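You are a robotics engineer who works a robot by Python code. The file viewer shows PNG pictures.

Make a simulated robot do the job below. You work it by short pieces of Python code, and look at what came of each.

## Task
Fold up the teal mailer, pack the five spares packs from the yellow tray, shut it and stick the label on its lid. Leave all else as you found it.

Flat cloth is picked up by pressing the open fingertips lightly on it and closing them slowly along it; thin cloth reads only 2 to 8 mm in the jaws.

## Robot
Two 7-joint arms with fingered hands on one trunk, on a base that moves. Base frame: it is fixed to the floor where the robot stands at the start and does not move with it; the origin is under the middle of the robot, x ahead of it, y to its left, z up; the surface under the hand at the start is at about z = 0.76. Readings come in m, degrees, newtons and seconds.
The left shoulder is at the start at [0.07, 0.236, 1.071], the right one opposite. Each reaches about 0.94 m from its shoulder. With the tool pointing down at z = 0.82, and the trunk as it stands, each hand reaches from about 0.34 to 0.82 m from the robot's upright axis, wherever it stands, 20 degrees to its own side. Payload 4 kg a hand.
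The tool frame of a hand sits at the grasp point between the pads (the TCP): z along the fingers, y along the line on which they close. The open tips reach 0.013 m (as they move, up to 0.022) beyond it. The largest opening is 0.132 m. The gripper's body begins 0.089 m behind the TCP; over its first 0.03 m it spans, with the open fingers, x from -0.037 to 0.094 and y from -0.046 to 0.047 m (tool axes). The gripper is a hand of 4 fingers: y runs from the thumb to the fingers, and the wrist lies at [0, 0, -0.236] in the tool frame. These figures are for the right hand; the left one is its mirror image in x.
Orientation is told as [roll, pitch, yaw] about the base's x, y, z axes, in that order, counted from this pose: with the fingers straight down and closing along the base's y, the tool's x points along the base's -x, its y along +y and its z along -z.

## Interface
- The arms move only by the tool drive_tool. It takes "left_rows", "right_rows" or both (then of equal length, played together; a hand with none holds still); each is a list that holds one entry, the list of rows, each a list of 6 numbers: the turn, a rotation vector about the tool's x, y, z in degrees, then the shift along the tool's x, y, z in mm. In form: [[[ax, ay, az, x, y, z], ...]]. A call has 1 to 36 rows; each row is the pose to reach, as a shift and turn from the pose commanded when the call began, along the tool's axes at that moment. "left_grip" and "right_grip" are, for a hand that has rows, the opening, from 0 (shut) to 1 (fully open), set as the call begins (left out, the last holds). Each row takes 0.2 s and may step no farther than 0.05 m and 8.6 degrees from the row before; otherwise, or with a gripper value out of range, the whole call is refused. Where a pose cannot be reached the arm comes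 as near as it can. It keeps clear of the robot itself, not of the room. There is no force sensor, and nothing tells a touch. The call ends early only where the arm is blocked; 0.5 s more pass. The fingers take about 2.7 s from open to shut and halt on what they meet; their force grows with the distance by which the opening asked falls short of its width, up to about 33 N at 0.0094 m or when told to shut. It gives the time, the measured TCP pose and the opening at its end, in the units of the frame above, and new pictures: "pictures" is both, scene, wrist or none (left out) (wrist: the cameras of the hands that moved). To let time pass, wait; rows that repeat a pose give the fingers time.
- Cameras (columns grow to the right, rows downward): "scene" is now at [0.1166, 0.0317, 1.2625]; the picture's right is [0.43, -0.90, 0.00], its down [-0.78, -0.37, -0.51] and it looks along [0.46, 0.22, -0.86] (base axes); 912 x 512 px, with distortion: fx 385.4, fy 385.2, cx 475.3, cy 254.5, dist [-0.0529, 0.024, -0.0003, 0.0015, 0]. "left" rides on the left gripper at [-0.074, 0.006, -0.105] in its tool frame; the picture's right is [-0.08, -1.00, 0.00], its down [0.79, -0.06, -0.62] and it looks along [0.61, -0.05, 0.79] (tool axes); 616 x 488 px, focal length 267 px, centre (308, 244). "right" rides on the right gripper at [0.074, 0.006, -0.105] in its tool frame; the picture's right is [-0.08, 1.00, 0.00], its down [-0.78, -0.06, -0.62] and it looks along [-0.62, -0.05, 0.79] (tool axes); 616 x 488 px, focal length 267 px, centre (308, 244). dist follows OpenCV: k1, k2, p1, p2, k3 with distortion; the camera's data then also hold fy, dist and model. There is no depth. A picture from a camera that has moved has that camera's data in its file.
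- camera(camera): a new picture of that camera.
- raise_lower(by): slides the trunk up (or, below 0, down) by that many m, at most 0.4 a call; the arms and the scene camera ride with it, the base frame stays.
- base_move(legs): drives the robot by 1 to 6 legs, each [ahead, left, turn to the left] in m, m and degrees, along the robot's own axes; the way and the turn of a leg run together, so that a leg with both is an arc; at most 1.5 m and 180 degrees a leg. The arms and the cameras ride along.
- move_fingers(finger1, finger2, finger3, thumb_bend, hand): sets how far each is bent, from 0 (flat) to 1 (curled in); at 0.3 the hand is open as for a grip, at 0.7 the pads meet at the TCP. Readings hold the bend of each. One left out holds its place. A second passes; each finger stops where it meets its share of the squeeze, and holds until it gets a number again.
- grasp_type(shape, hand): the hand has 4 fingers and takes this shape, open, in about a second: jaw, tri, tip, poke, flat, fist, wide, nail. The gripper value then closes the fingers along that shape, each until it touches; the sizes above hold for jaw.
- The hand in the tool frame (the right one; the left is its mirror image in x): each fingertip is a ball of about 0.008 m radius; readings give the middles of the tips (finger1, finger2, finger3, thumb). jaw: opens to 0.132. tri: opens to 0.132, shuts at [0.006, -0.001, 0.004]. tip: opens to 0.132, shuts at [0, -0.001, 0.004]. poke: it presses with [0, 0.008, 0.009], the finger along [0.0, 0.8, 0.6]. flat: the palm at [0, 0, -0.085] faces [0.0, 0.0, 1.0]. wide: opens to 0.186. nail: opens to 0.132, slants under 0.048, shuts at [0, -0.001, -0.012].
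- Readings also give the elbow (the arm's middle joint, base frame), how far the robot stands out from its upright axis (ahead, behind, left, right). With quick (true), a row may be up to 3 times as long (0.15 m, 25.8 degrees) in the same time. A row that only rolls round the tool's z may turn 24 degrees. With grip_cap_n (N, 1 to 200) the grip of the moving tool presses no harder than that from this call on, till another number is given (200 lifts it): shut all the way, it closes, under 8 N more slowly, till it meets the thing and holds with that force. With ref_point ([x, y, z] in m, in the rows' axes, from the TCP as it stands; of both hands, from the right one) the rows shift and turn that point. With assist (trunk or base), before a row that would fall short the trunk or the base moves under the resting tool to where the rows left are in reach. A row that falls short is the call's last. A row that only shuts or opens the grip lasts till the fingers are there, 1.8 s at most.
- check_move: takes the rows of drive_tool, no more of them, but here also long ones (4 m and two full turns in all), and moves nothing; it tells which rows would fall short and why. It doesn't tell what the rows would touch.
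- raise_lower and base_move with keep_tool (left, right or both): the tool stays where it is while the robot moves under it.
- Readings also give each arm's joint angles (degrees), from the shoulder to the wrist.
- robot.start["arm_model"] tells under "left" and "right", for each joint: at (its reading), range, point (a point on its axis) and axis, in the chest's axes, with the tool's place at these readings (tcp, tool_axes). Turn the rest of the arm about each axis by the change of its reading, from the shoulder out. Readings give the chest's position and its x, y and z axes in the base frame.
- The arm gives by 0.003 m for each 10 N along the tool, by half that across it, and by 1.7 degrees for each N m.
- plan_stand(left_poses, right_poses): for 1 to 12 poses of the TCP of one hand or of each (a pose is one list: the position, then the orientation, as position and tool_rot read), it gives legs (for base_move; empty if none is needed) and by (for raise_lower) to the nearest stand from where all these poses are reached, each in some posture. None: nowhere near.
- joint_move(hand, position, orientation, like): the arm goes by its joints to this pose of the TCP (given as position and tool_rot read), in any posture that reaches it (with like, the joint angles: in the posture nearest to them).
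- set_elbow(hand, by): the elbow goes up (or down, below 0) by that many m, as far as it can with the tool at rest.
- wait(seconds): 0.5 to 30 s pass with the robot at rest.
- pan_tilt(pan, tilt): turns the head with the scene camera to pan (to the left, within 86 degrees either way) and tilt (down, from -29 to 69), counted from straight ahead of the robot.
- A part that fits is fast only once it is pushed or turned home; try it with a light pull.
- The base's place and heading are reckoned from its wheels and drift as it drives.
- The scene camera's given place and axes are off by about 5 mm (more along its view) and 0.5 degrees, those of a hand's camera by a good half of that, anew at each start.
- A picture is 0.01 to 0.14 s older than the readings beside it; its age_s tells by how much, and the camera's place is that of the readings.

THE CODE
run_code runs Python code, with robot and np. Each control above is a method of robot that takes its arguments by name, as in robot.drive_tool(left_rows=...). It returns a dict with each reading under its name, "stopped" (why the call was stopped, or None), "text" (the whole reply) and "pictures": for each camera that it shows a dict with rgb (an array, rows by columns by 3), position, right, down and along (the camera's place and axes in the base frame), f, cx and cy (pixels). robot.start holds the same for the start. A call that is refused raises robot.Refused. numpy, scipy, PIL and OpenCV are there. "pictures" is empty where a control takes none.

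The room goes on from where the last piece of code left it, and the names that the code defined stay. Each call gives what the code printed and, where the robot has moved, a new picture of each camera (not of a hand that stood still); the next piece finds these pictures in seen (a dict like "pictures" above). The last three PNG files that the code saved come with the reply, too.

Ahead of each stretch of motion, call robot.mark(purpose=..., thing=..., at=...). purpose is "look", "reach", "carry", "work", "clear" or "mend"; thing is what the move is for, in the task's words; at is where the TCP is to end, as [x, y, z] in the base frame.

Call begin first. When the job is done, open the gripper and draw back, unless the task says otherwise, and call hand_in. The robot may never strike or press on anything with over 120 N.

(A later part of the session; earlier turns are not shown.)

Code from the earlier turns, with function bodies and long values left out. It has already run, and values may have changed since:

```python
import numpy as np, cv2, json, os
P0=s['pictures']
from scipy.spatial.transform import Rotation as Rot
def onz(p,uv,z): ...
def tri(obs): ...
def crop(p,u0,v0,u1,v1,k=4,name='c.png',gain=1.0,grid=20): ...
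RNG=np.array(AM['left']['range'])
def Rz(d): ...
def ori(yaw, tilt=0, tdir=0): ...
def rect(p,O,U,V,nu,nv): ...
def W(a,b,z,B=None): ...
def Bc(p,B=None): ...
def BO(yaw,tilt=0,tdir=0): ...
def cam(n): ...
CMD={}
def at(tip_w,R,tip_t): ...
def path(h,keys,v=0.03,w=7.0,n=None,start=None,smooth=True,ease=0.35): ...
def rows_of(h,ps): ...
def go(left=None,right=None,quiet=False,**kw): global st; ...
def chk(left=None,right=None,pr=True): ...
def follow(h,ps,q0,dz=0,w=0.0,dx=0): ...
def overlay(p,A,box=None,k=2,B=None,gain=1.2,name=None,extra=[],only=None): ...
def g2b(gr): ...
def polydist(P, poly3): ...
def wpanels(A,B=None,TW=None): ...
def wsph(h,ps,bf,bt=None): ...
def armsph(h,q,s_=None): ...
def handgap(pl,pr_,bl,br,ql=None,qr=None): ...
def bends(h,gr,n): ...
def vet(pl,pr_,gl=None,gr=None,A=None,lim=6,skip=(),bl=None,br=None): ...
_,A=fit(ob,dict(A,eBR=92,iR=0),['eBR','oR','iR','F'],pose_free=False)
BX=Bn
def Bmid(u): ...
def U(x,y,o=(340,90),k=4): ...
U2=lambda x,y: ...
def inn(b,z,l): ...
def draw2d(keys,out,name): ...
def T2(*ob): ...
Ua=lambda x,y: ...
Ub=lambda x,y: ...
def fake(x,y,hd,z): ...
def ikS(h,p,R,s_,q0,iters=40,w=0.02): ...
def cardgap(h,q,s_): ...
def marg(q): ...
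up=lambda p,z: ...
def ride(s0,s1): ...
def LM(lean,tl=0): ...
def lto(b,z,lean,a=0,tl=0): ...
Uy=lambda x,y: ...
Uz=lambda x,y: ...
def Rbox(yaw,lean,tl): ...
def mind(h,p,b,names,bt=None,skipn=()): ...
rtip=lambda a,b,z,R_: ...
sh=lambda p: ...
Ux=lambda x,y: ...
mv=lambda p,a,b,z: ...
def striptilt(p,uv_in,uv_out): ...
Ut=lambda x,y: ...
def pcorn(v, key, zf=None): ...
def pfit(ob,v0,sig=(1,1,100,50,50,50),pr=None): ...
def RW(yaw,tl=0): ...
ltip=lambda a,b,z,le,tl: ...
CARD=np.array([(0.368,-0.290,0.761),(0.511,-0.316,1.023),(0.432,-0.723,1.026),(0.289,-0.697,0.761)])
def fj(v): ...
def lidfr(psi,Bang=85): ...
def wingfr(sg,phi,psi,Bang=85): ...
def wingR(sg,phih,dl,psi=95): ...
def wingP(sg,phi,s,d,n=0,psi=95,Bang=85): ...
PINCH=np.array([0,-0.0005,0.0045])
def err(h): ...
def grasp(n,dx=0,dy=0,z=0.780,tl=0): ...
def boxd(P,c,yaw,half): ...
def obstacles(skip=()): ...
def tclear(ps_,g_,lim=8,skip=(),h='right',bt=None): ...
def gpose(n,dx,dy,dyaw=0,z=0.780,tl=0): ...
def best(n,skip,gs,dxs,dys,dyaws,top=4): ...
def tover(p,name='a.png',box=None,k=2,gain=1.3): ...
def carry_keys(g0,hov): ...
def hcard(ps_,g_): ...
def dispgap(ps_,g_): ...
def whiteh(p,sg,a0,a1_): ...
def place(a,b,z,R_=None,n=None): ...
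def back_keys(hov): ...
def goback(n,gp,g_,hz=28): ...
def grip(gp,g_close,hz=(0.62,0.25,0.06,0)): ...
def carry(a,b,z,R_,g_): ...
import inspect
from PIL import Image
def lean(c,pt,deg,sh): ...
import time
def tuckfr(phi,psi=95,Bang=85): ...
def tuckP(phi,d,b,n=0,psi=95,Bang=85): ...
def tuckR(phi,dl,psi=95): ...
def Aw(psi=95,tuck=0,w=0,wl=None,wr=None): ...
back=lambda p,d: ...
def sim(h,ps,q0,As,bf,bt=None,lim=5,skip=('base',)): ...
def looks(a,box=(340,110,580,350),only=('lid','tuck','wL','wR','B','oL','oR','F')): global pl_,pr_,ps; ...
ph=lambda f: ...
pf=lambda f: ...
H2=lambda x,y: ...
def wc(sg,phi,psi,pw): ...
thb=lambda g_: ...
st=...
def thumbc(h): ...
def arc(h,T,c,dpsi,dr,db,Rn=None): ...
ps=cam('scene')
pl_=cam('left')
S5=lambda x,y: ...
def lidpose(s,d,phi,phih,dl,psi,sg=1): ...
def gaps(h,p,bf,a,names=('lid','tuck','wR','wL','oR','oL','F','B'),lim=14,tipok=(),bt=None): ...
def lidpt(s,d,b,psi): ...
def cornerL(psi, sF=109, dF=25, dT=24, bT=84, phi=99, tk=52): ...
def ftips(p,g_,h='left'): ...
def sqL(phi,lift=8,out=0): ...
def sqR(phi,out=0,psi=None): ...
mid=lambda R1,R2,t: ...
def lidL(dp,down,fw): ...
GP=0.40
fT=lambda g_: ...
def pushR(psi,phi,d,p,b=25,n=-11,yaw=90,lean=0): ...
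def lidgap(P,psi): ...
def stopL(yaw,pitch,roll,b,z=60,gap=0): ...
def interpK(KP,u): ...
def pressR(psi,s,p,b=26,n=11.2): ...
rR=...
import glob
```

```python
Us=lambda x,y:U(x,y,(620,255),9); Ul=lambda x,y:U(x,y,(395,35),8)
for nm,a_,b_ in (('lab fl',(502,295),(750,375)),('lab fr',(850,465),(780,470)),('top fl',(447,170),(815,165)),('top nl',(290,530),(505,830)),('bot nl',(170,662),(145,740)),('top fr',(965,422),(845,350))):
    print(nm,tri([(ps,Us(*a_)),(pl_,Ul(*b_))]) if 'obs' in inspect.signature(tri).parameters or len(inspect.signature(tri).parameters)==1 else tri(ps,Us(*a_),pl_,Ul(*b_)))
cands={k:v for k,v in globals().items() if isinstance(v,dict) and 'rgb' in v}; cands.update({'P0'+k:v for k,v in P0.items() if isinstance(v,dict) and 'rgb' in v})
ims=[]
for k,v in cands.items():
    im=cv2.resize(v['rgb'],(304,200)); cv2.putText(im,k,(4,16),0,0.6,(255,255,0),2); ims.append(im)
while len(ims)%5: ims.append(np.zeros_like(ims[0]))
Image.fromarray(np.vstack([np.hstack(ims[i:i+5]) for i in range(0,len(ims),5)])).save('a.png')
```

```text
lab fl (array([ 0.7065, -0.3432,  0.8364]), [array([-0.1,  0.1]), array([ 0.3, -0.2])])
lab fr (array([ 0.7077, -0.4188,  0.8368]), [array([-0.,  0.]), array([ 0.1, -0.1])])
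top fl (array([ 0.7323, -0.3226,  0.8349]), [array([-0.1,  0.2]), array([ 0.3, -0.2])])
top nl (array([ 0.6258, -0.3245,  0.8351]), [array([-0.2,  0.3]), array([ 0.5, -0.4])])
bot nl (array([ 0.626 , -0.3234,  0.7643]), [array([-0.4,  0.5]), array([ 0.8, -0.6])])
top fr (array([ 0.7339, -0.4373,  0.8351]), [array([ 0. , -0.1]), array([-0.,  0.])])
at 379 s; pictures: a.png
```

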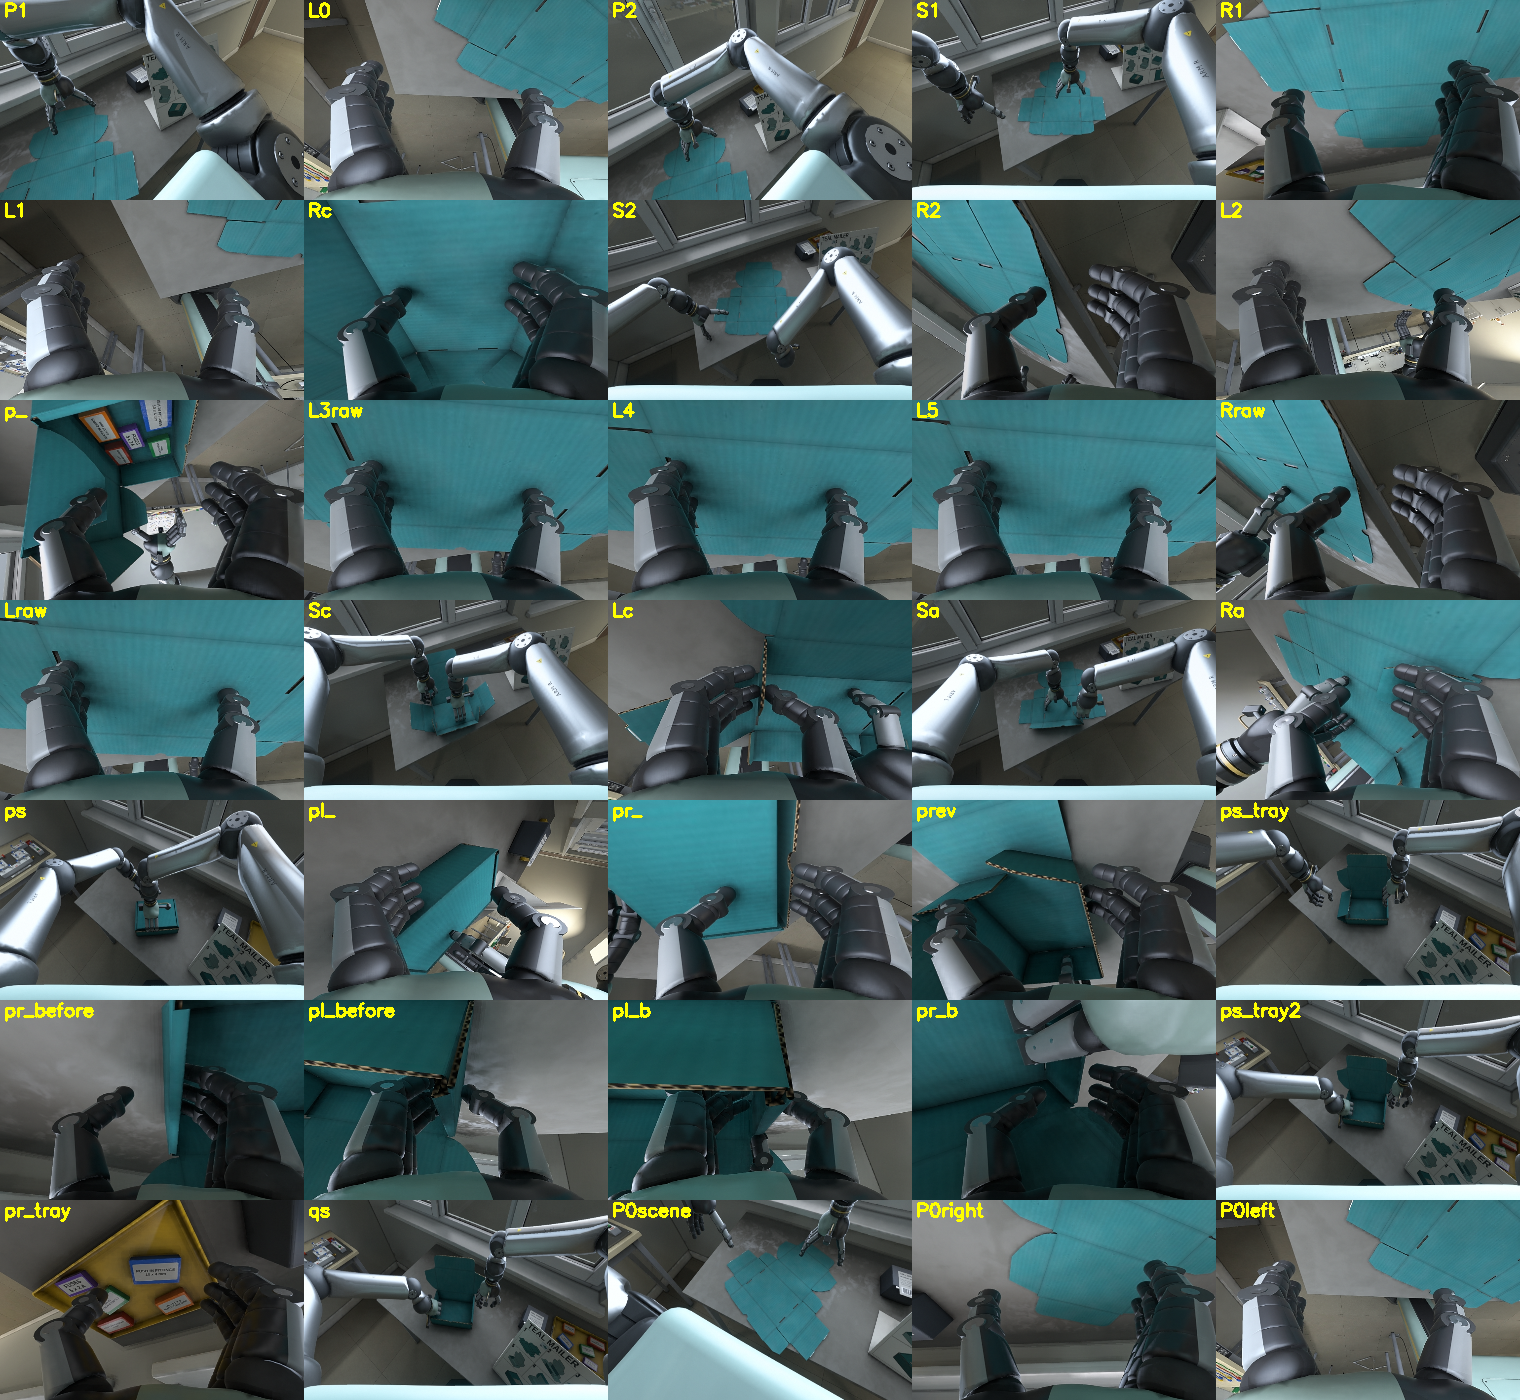

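```python
print([np.round(onz(pl_,Ul(*u_),0.8365),4) for u_ in ((448,1012),(512,1020))], 'rod',tri([(ps,Us(318,572)),(pl_,Ul(512,848))]), ps['position'])
LAB=dict(n=np.array([0.595,-0.383,0.835]),yaw=1.0,L=112,W=76)
def Rlab(az,pitch,roll=0):
    z=np.array([np.cos(np.radians(az))*np.cos(np.radians(pitch)),np.sin(np.radians(az))*np.cos(np.radians(pitch)),-np.sin(np.radians(pitch))])
    x=np.cross([0,0,1.],z); x/=np.linalg.norm(x); return np.c_[x,np.cross(z,x),z]@Rot.from_euler('z',roll,degrees=True).as_matrix()
STRUT=np.array([[0.368,-0.290,0.761],[0.511,-0.316,1.023],[0.57,-0.33,0.761]])
def hgap(h,p,bf):
    N,P,r_=wsph(h,p,bf); o={}
    for k,d in (('card',polydist(P,CARD)-r_),('table',P[:,2]-r_-0.761),('disp',boxd(P,np.array([0.679,-0.381,0.797]),1.0,np.array([0.0545,0.058,0.036]))-r_)):
        i=d.argmin(); o[k]=(N[i],round(float(d[i])*1000))
    return o
rng=np.random.default_rng(0)
def best(h,poses,s_,n=14):
    out=[]
    for _ in range(n):
        q=RNG[:,0]+(RNG[:,1]-RNG[:,0])*rng.uniform(0.25,0.75,7); Qs=[]; ee=0
        for p in poses:
            q,e,pts=ikS(h,p[0],p[1],s_,q,iters=30,w=0.02); Qs.append(q.copy()); ee=max(ee,e)
        if ee<0.003: out.append((min(marg(q) for q in Qs),Qs))
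    return max(out,key=lambda o_:o_[0]) if out else None
for az,pt in ((-50,20),(-60,20),(-70,20),(-50,30),(-40,25)):
    pk=at(np.array([0.605,-0.357,0.835]),Rlab(az,pt),PINCH); pl=at(W(-40,25,102),Rlab(az+BX['th'],pt),PINCH)
    print(az,pt,hgap('left',pk,0.6))
    for x,y,hd in ((0.069,-0.303,34.6),(0.0,-0.35,34.6),(0.0,-0.30,20),(-0.03,-0.2,10)):
        b_=best('left',[pk,pl],fake(x,y,hd,1.295),n=8); print('    ',(x,y,hd),None if b_ is None else (round(b_[0]),np.round(b_[1][0]),np.round(b_[1][1])))
```

```text
[array([ 0.5923, -0.3419,  0.8365]), array([ 0.5942, -0.4211,  0.8365])] rod (array([ 0.6221, -0.3331,  0.8351]), [array([ 0.3, -0.5]), array([-0.7,  0.5])]) [ 0.1805 -0.2312  1.493 ]
-50 20 {'card': ('cam', 8), 'table': ('th.1', 33), 'disp': ('th.2', 15)}
     (0.069, -0.303, 34.6) (23, array([ 42.,   0., -91.,  71.,  -8.,   0.,  42.]), array([ 25.,  54., -86., 118.,  23., -14.,  39.]))
     (0.0, -0.35, 34.6) (14, array([ 38.,  -9., -64.,  50., -31.,   6.,  20.]), array([  6.,  39., -42., 108., -10., -11.,  33.]))
     (0.0, -0.3, 20) (27, array([ 47.,   8., -90.,  69.,  -2.,   1.,  50.]), array([ 25.,  59., -87., 117.,  34., -18.,  43.]))
     (-0.03, -0.2, 10) (24, array([ 39.,   2., -75.,  62.,  -4.,  -5.,  40.]), array([  7.,  48., -73., 120.,  43., -25.,  26.]))
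-60 20 {'card': ('cam', 20), 'table': ('th.1', 33), 'disp': ('th.2', 14)}
     (0.069, -0.303, 34.6) (20, array([ 47.,  -3., -91.,  63., -17.,  13.,  41.]), array([ 28.,  57., -82., 115.,  10.,  -4.,  42.]))
     (0.0, -0.35, 34.6) (11, array([ 54., -12., -95.,  40., -16.,  29.,  45.]), array([ 37.,  51., -82., 104.,   4.,   0.,  50.]))
     (0.0, -0.3, 20) (29, array([ 52.,   6., -92.,  61.,  -8.,  14.,  51.]), array([ 30.,  63., -88., 115.,  24.,  -8.,  47.]))
     (-0.03, -0.2, 10) (23, array([ 42.,   0., -70.,  55., -17.,   6.,  34.]), array([  1.,  52., -59., 120.,  24., -17.,  32.]))
-70 20 {'card': ('cam', 41), 'table': ('th.1', 33), 'disp': ('th.2', 13)}
     (0.069, -0.303, 34.6) (14, array([ 48.,  -9., -85.,  49., -32.,  24.,  30.]), array([ 21.,  55., -65., 111.,  -9.,   6.,  39.]))
     (0.0, -0.35, 34.6) None
     (0.0, -0.3, 20) (24, array([  58.,    1., -102.,   50.,   -6.,   30.,   56.]), array([ 43.,  64., -98., 111.,  19.,   3.,  52.]))
     (-0.03, -0.2, 10) (21, array([ 51.,  -2., -81.,  43., -19.,  22.,  40.]), array([ 13.,  59., -69., 117.,  18.,  -9.,  40.]))
-50 30 {'card': ('cam', 6), 'table': ('th.1', 39), 'disp': ('f3.2', 16)}
     (0.069, -0.303, 34.6) (19, array([ 33.,  -4., -70.,  73., -30., -16.,  29.]), array([  7.,  50., -55., 123.,  -3., -27.,  38.]))
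     (0.0, -0.35, 34.6) (16, array([ 57.,  -7., -99.,  57., -14.,   5.,  58.]), array([ 49.,  50., -94., 112.,   6., -22.,  60.]))
     (0.0, -0.3, 20) (21, array([ 30.,  -1., -51.,  69., -32., -19.,  21.]), array([-11.,  44., -30., 123.,  -6., -29.,  34.]))
     (-0.03, -0.2, 10) (20, array([ 52.,   2., -89.,  65.,  -8., -13.,  59.]), array([ 31.,  52., -96., 124.,  45., -43.,  38.]))
-40 25 {'card': ('cam', -10), 'table': ('th.1', 36), 'disp': ('f3.2', 17)}
     (0.069, -0.303, 34.6) (22, array([ 37.,   0., -87.,  78.,  -6., -17.,  40.]), array([ 21.,  50., -83., 122.,  30., -29.,  33.]))
     (0.0, -0.35, 34.6) (17, array([ 37.,  -6., -73.,  62., -18.,  -8.,  32.]), array([ 15.,  43., -60., 113.,   7., -27.,  39.]))
     (0.0, -0.3, 20) (23, array([ 44.,   7., -87.,  75.,  -1., -16.,  50.]), array([ 23.,  54., -87., 121.,  42., -33.,  38.]))
     (-0.03, -0.2, 10) (22, array([ 33.,  -1., -68.,  67.,  -1., -20.,  34.]), array([  3.,  39., -70., 122.,  54., -36.,  15.]))
at 379 s; pictures: none, as the robot has not moved
```

```python
C_=np.array(CARD); ims=[]
for k in ('P1','S1','S2','Sa','ps_tray','qs'):
    v=cands[k]; im=rect(v,C_[1],C_[2]-C_[1],C_[0]-C_[1],600,440); im=np.clip(im*1.6,0,255).astype(np.uint8); cv2.putText(im,k,(4,20),0,0.7,(255,255,0),2); ims.append(im)
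Image.fromarray(np.vstack([np.hstack(ims[:3]),np.hstack(ims[3:])])).save('a.png')
```

```text
at 379 s; pictures: a.png
```

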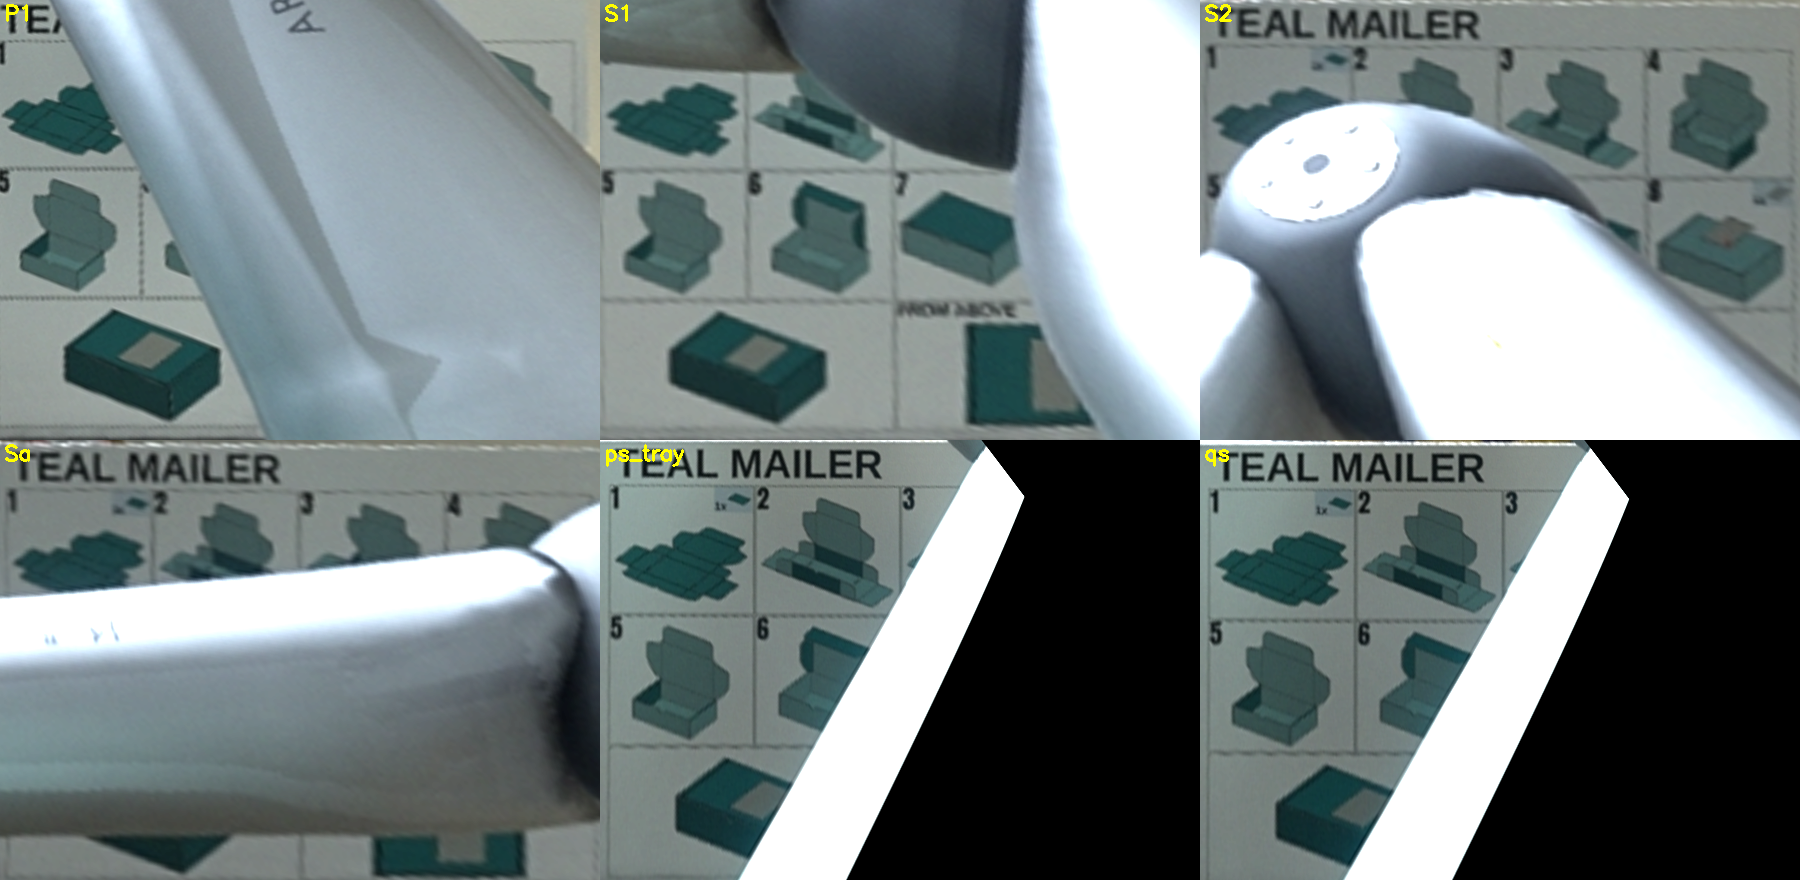

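```python
AZ=-65; PT=20; PLAB=np.array([0.6035,-0.358,0.834])
pk=at(PLAB,Rlab(AZ,PT),PINCH); pre=up(back(pk,62),-6)
c=CMD['left']; z_=c[1][:,2]; az0=np.degrees(np.arctan2(z_[1],z_[0])); pt0=-np.degrees(np.arcsin(z_[2])); r0=Rot.from_matrix(Rlab(az0,pt0).T@c[1]).as_rotvec(degrees=True); print(az0,pt0,r0)
rl=lambda u:Rlab(az0+(AZ-az0)*u,pt0+(PT-pt0)*u**2,180*(1-u))
ks=[(mv(c,10,14,30)[0],rl(0.06)),(W(105,35,165),rl(0.24)),(W(35,-10,185),rl(0.5)),(W(-55,-130,172),rl(0.75)),(pre[0]+np.array([-0.012,0.03,0.035]),rl(0.94)),pre]
rL=path('left',ks,v=0.04,w=8.0,ease=0.2); print(len(rL))
c=CMD['right']; parkR=(W(85,-165,255),BO(90,8,90))
r1=path('right',[up(c,8),(W(-45,0,150),mid(c[1],parkR[1],0.3)),(W(15,-115,228),mid(c[1],parkR[1],0.75)),parkR],n=12,ease=0.7)
rR=r1+[parkR]*(len(rL)-len(r1))
bl=bends('left',0.3,len(rL))
for i in range(len(rL)): print(i,np.round(Bc(rL[i][0])),gaps('left',rL[i],bl[i],A,lim=25),{k:v for k,v in hgap('left',rL[i],bl[i]).items() if v[1]<45},handgap(rL[i],rR[i],bl[i],0.54))
vet(rL,rR,gl=0.3,A=None)
o=follow('left',rL+[pk],st['left_joint angles']); Pn=wpanels(A)
print('arm over box',[round(min((polydist(armsph('left',q)[0],Pn[k])-armsph('left',q)[1]).min() for k in ('lid','oR','F'))*1000) for q,_,_ in o[-6:]],hgap('left',pk,0.58),gaps('left',pk,0.58,A,lim=60))
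```

```text
-73.76981685812363 39.99999999999999 [   0.    0. -180.]
26
0 [110.  14. 114.] {'lid': ('f3.2', 4.1), 'B': ('f3.2', 4.1)} {} (86, 'f3.2', 'th.1')
1 [113.  19. 127.] {'lid': ('f3.2', 21.1), 'B': ('f3.2', 21.9)} {} (84, 'f3.2', 'th.1')
2 [113.  22. 138.] {} {} (83, 'f3.2', 'th.1')
3 [112.  26. 147.] {} {} (87, 'f3.2', 'th.1')
4 [110.  30. 155.] {} {} (95, 'th.2', 'th.1')
5 [107.  33. 161.] {} {} (106, 'th.2', 'th.1')
6 [104.  36. 166.] {} {} (121, 'th.2', 'th.2')
7 [ 97.  35. 171.] {} {} (131, 'th.2', 'th.2')
8 [ 86.  31. 176.] {} {} (137, 'th.2', 'th.2')
9 [ 74.  24. 179.] {} {} (143, 'th.2', 'f3.2')
10 [ 60.  14. 182.] {} {} (137, 'th.2', 'f3.2')
11 [ 46.   2. 184.] {} {} (131, 'th.2', 'f3.2')
12 [ 35. -11. 185.] {} {} (122, 'th.2', 'f3.2')
13 [ 23. -26. 185.] {} {} (112, 'th.2', 'f3.2')
14 [  8. -45. 183.] {} {} (102, 'f3.2', 'f3.2')
15 [ -8. -66. 181.] {} {} (95, 'f3.2', 'f3.2')
16 [-24. -87. 179.] {} {} (94, 'th.1', 'f3.2')
17 [ -40. -109.  175.] {} {} (95, 'th.1', 'f3.2')
18 [ -55. -130.  172.] {} {} (89, 'palm', 'f3.2')
19 [ -67. -154.  167.] {} {} (72, 'aux', 'f3.1')
20 [ -73. -183.  159.] {} {} (54, 'aux', 'f3.2')
21 [ -77. -211.  149.] {} {} (42, 'aux', 'f3.2')
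22 [ -80. -239.  137.] {} {} (41, 'aux', 'f3.2')
23 [ -84. -262.  124.] {} {} (56, 'aux', 'f3.2')
24 [ -89. -280.  108.] {} {} (75, 'j6', 'f3.2')
25 [ -94. -294.   88.] {} {'disp': ('f3.2', 43)} (85, 'j6', 'f3.2')
left err 0.000 margins [91. 23. 40. 50. 19. 65. 24.] end [ 35.   0. -60.  66. -48.   5.  16.] arm-obstacle mm 160
right err 0.000 margins [ 56.  24.  25.  38.  22.  90. 141.] end [ 114.   28. -122.   90.  -62.   25.  -31.] arm-obstacle mm 235
hand gap (42, 'aux', 'f3.2', 21)
CHECK 26 26 left hand would fall short: row 26 (row 26: joint 3, 7 at its end (1 is at the shoulder); short by 0.006 m and 93.0 degrees; the last pose is in reach with the trunk moved by -0.6 m; with assist the robot looks for a place from which the rows are in reach)
arm over box [128, 112, 95, 74, 50, 34] {'card': ('cam', 31), 'table': ('th.1', 30), 'disp': ('th.2', 15)} {'lid': ('j6', 38.7), 'tuck': ('j6', 42.4), 'wR': ('j6', 39.4), 'oR': ('j6', 34.0), 'F': ('j6', 40.5)}
at 379 s; pictures: scene
```

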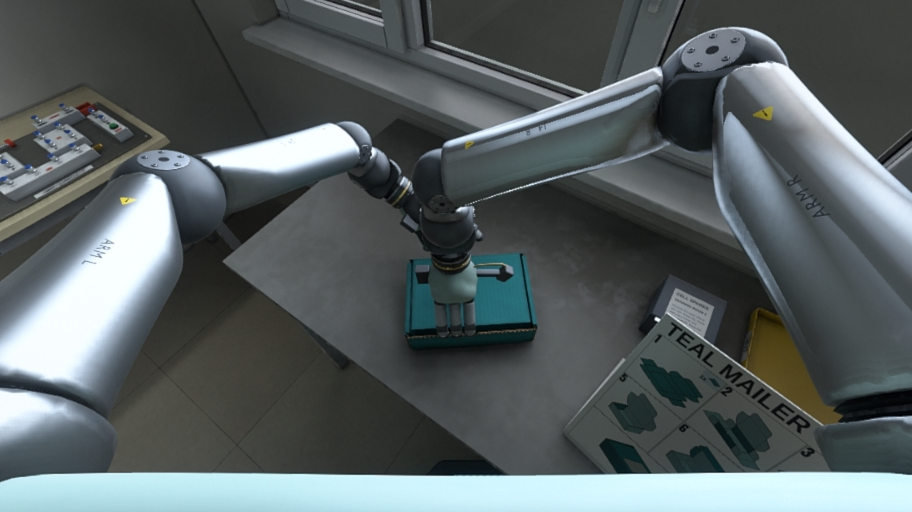

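```python
_rows_of=rows_of
def rows_of(h,ps_):
    R_=[list(r_) for r_ in _rows_of(h,ps_)]; prev=np.zeros(3)
    for r_ in R_:
        v=np.array(r_[:3],float); n_=np.linalg.norm(v)
        if n_>90:
            v2=v*(1-360/n_)
            if np.linalg.norm(v2-prev)<np.linalg.norm(v-prev): v=v2
        r_[:3]=[round(float(x),3) for x in v]; prev=v
    return R_
c=CMD['right']; parkR=(W(115,-150,262),BO(90,8,90))
r1=path('right',[up(c,8),(W(-42,0,150),mid(c[1],parkR[1],0.3)),(W(30,-110,232),mid(c[1],parkR[1],0.75)),parkR],n=13,ease=0.7)
rR=r1+[parkR]*(len(rL)-len(r1))
print(np.round(rows_of('left',rL)[-3:],1)); vet(rL,rR,gl=0.3,A=None)
```

```text
[[  13.1   25.3 -170.7   73.7 -225.7  224.5]
 [  12.7   28.7 -176.3   71.6 -225.   249.5]
 [  12.2   31.9 -181.2   70.3 -219.8  273.7]]
left err 0.000 margins [91. 23. 40. 50. 19. 65. 24.] end [ 35.   0. -60.  66. -48.   5.  16.] arm-obstacle mm 160
right err 0.000 margins [ 57.  24.  24.  41.  21.  86. 139.] end [ 113.   22. -123.   81.  -62.   29.  -33.] arm-obstacle mm 234
hand gap (61, 'aux', 'f3.2', 21)
CHECK 26 26 every row is in reach
at 379 s; pictures: scene
```

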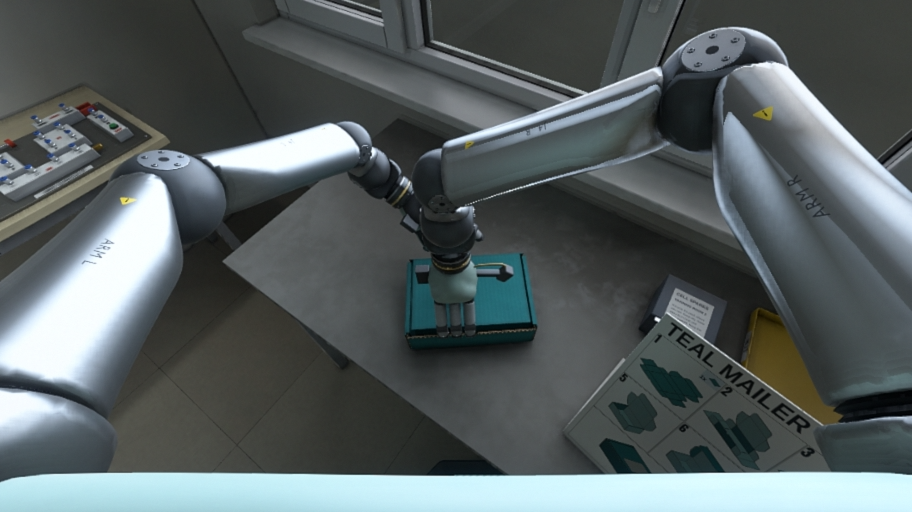

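```python
robot.mark(purpose='clear',thing='teal mailer: lid',at=rR[3][0].tolist())
go(rL[:4],rR[:4],left_grip=0.3); time.sleep(1.0)
looks(A,(340,150,580,390))
```

```text
t 380.3 stopped None trunk 1.2973
left tcp(box) [113.4  24.5 148.6] err mm [ 1.1 -1.5  1.4] deg [0.2 0.3 0.4] w 0.0354 bend [0.6, 0.6, 0.6, 0.61]
   tips [[128.8, 37.0, 121.8], [107.7, 38.2, 128.9], [85.9, 40.6, 136.6], [116.2, 10.2, 162.6]] q [78.5, 23.7, -99.8, 55.1, -54.9, 47.6, -132.4]
right tcp(box) [-39.6  -6.  156. ] err mm [-1.5  1.7 -3.2] deg [-0.2  0.2 -0. ] w 0.0528 bend [0.54, 0.54, 0.54, 0.54]
   tips [[-75.1, -29.1, 152.9], [-74.4, -5.7, 153.6], [-73.9, 17.2, 155.2], [-4.2, -5.6, 149.0]] q [102.2, 8.5, -117.1, 99.9, -60.9, 12.4, -2.9]
at 380 s; pictures: scene, right, left, l.png, r.png, a.png
```

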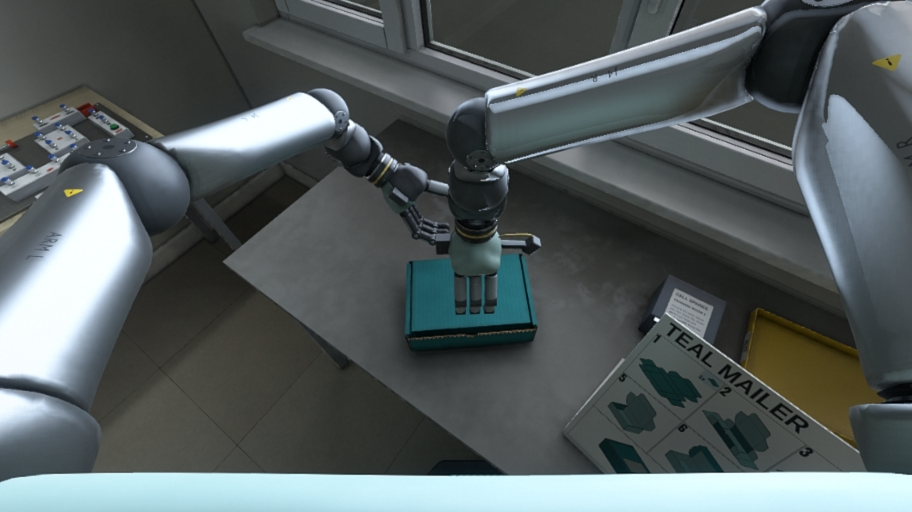

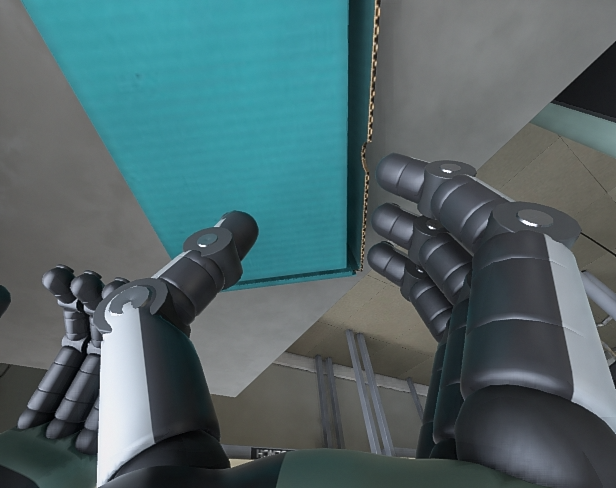

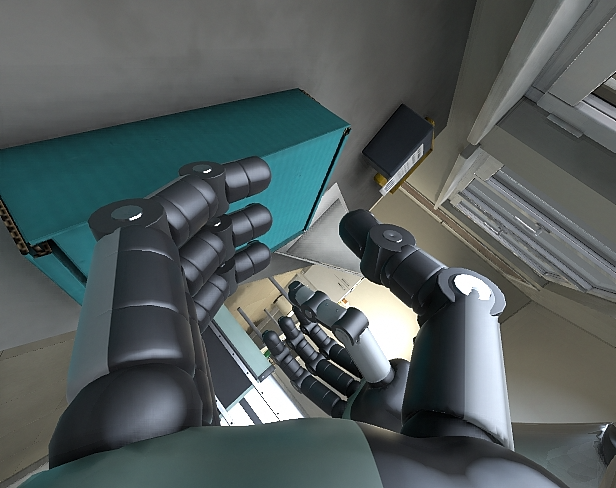

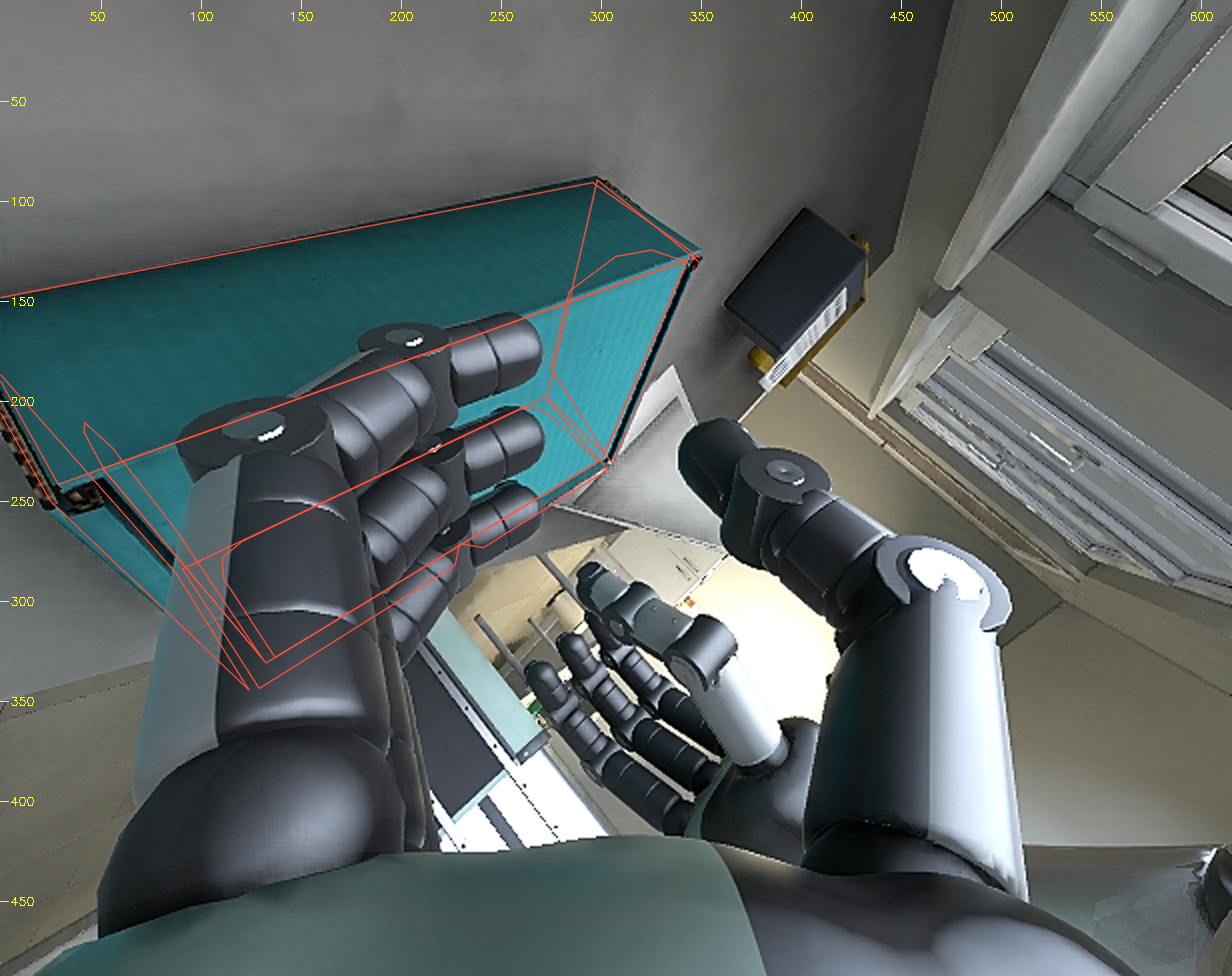

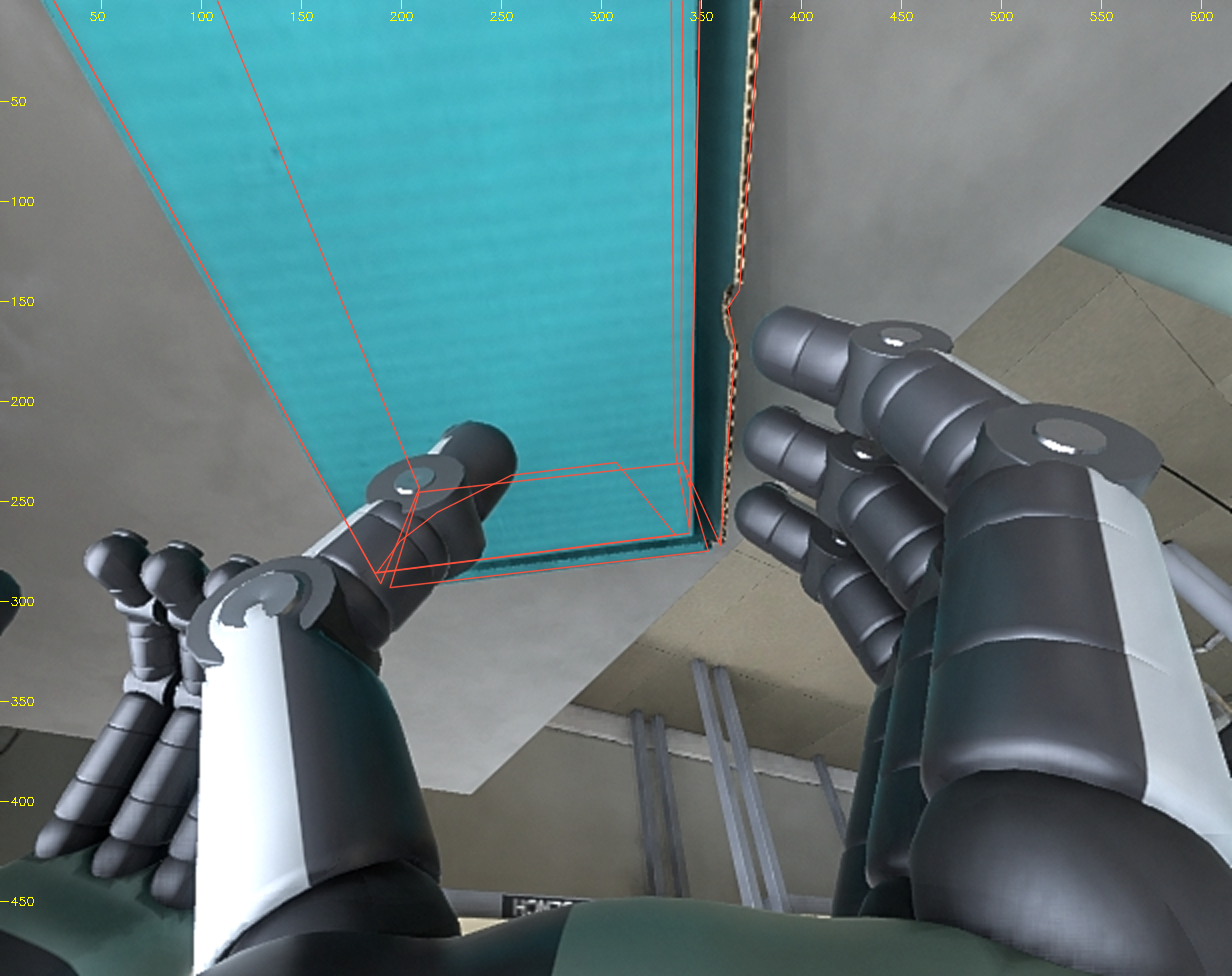

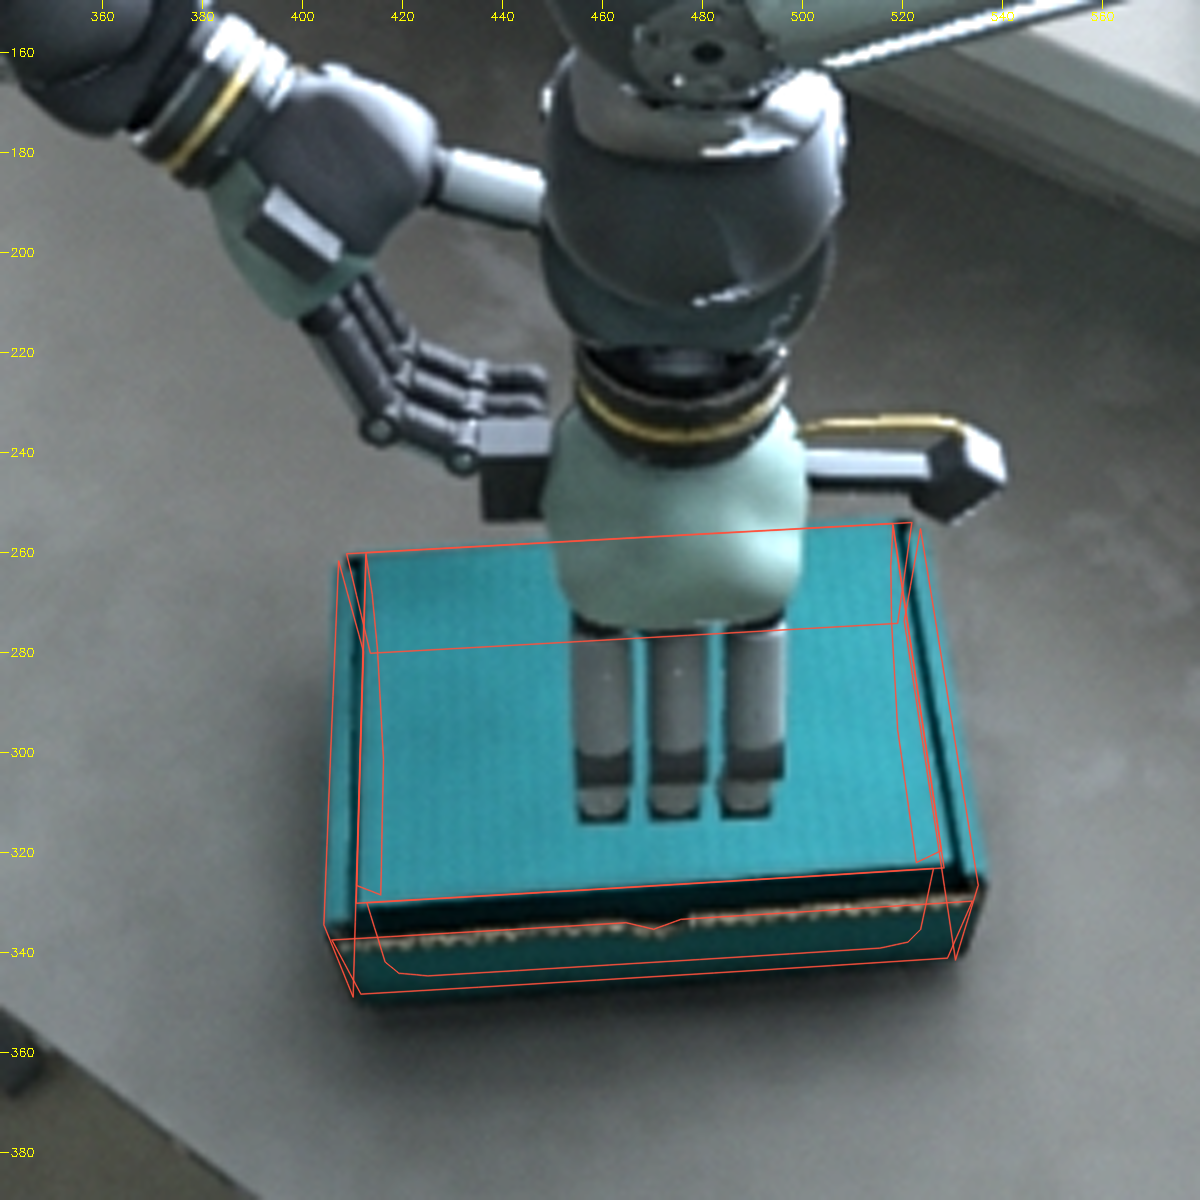

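```python
pl_lab0=pl_; ps_closed=ps
chk(rL[4:],rR[4:])
robot.mark(purpose='reach',thing='label',at=pk[0].tolist())
go(rL[4:],rR[4:]); time.sleep(0.5)
ps=cam('scene'); pl_=cam('left'); pr_=cam('right')
def labpoly(L=None):
    L=L or LAB; Rm=Rz(L['yaw']); return [L['n']+Rm@np.array([a,b,0])/1000 for a,b in ((0,L['W']/2),(L['L'],L['W']/2),(L['L'],-L['W']/2),(0,-L['W']/2),(0,L['W']/2))]
LAB.update(n=np.array([0.593,-0.381,0.835]),L=114,W=77)
overlay(pl_,None,None,2,name='l.png',extra=[labpoly()]);
```

```text
CHECK 22 22 every row is in reach
t 385.9 stopped None trunk 1.299
left tcp(box) [ -91.1 -299.5   88.6] err mm [ 2.6 -5.   0.4] deg [0.  0.2 0. ] w 0.0396 bend [0.58, 0.58, 0.58, 0.58]
   tips [[-116.7, -307.5, 111.9], [-94.1, -312.8, 112.1], [-72.2, -318.8, 113.4], [-88.9, -292.9, 59.0]] q [34.5, -0.8, -59.1, 63.7, -48.9, 5.3, 15.0]
right tcp(box) [ 116.1 -150.6  261.2] err mm [ 1.1 -0.6 -0.8] deg [-0.2  0.5  0. ] w 0.0528 bend [0.54, 0.54, 0.54, 0.54]
   tips [[80.9, -173.0, 253.4], [81.5, -149.8, 256.3], [81.9, -127.2, 260.0], [151.9, -150.0, 256.9]] q [111.8, 21.4, -121.9, 79.9, -63.2, 28.6, -33.5]
at 386 s; pictures: scene, right, left, l.png
```

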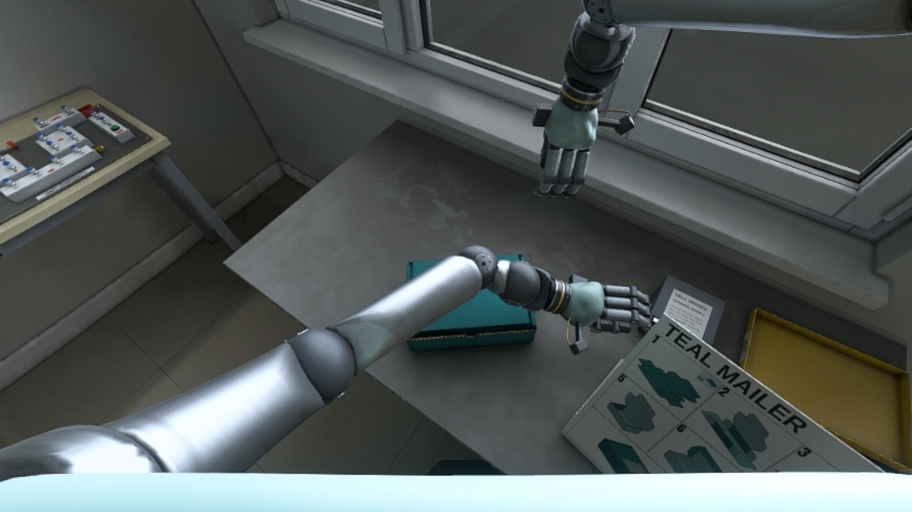

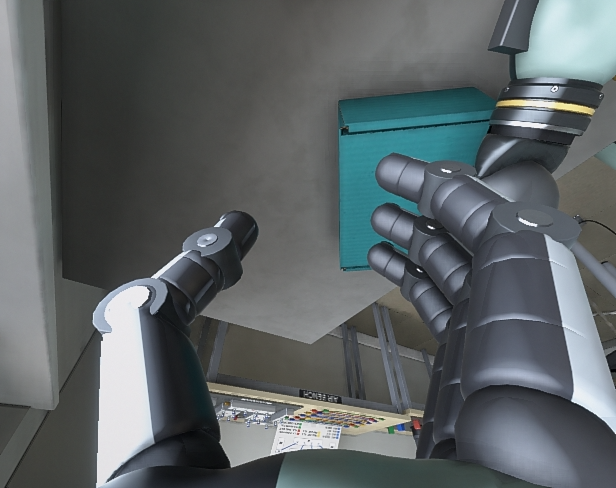

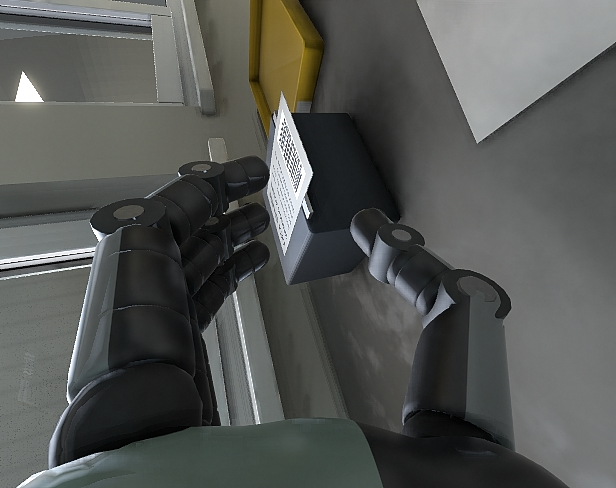

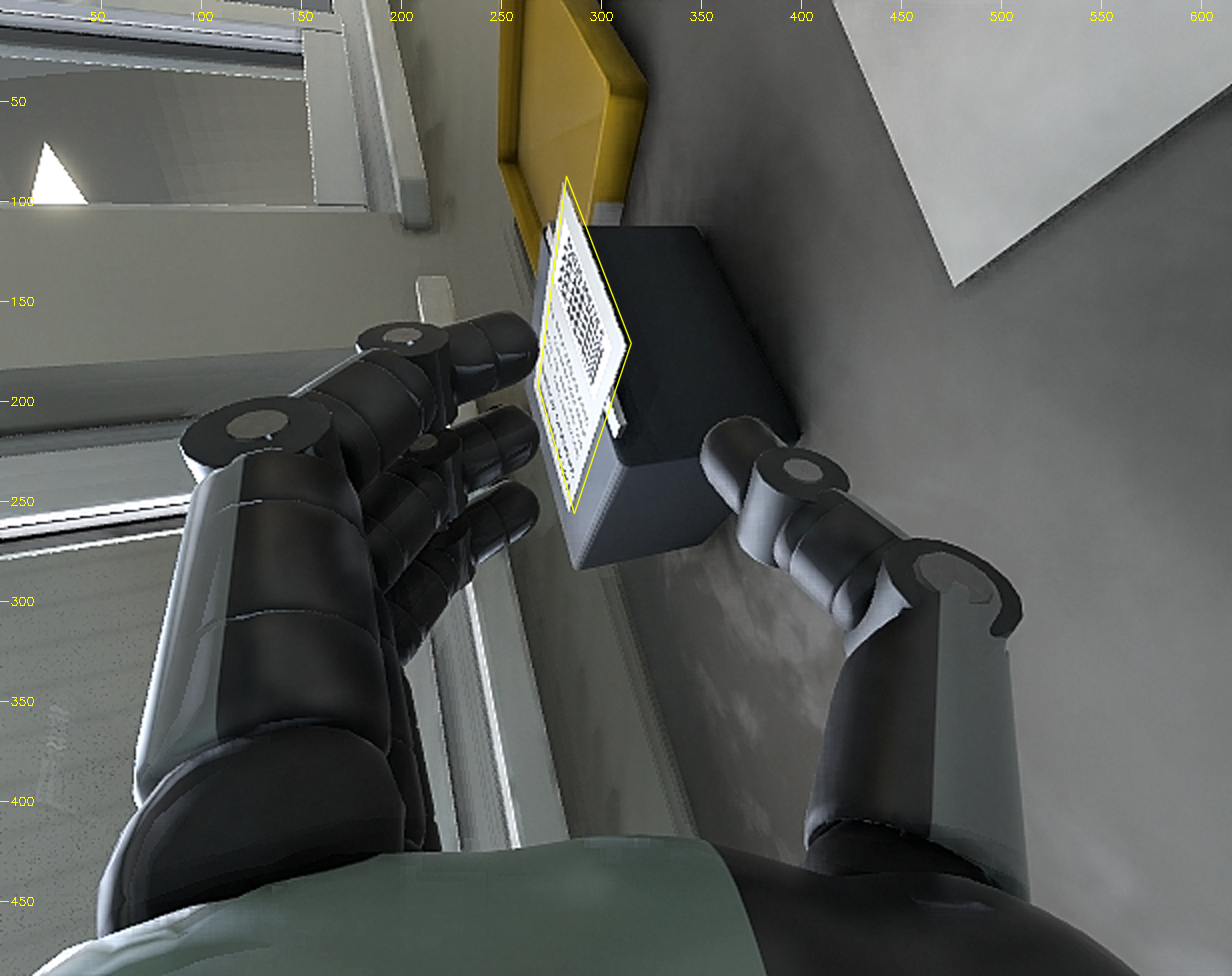

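```python
crop(pl_,250,80,340,290,6,'a.png',gain=1.2); crop(pl_lab0,355,95,445,205,9,'l.png',gain=1.3);
```

```text
at 386 s; pictures: a.png, l.png
```

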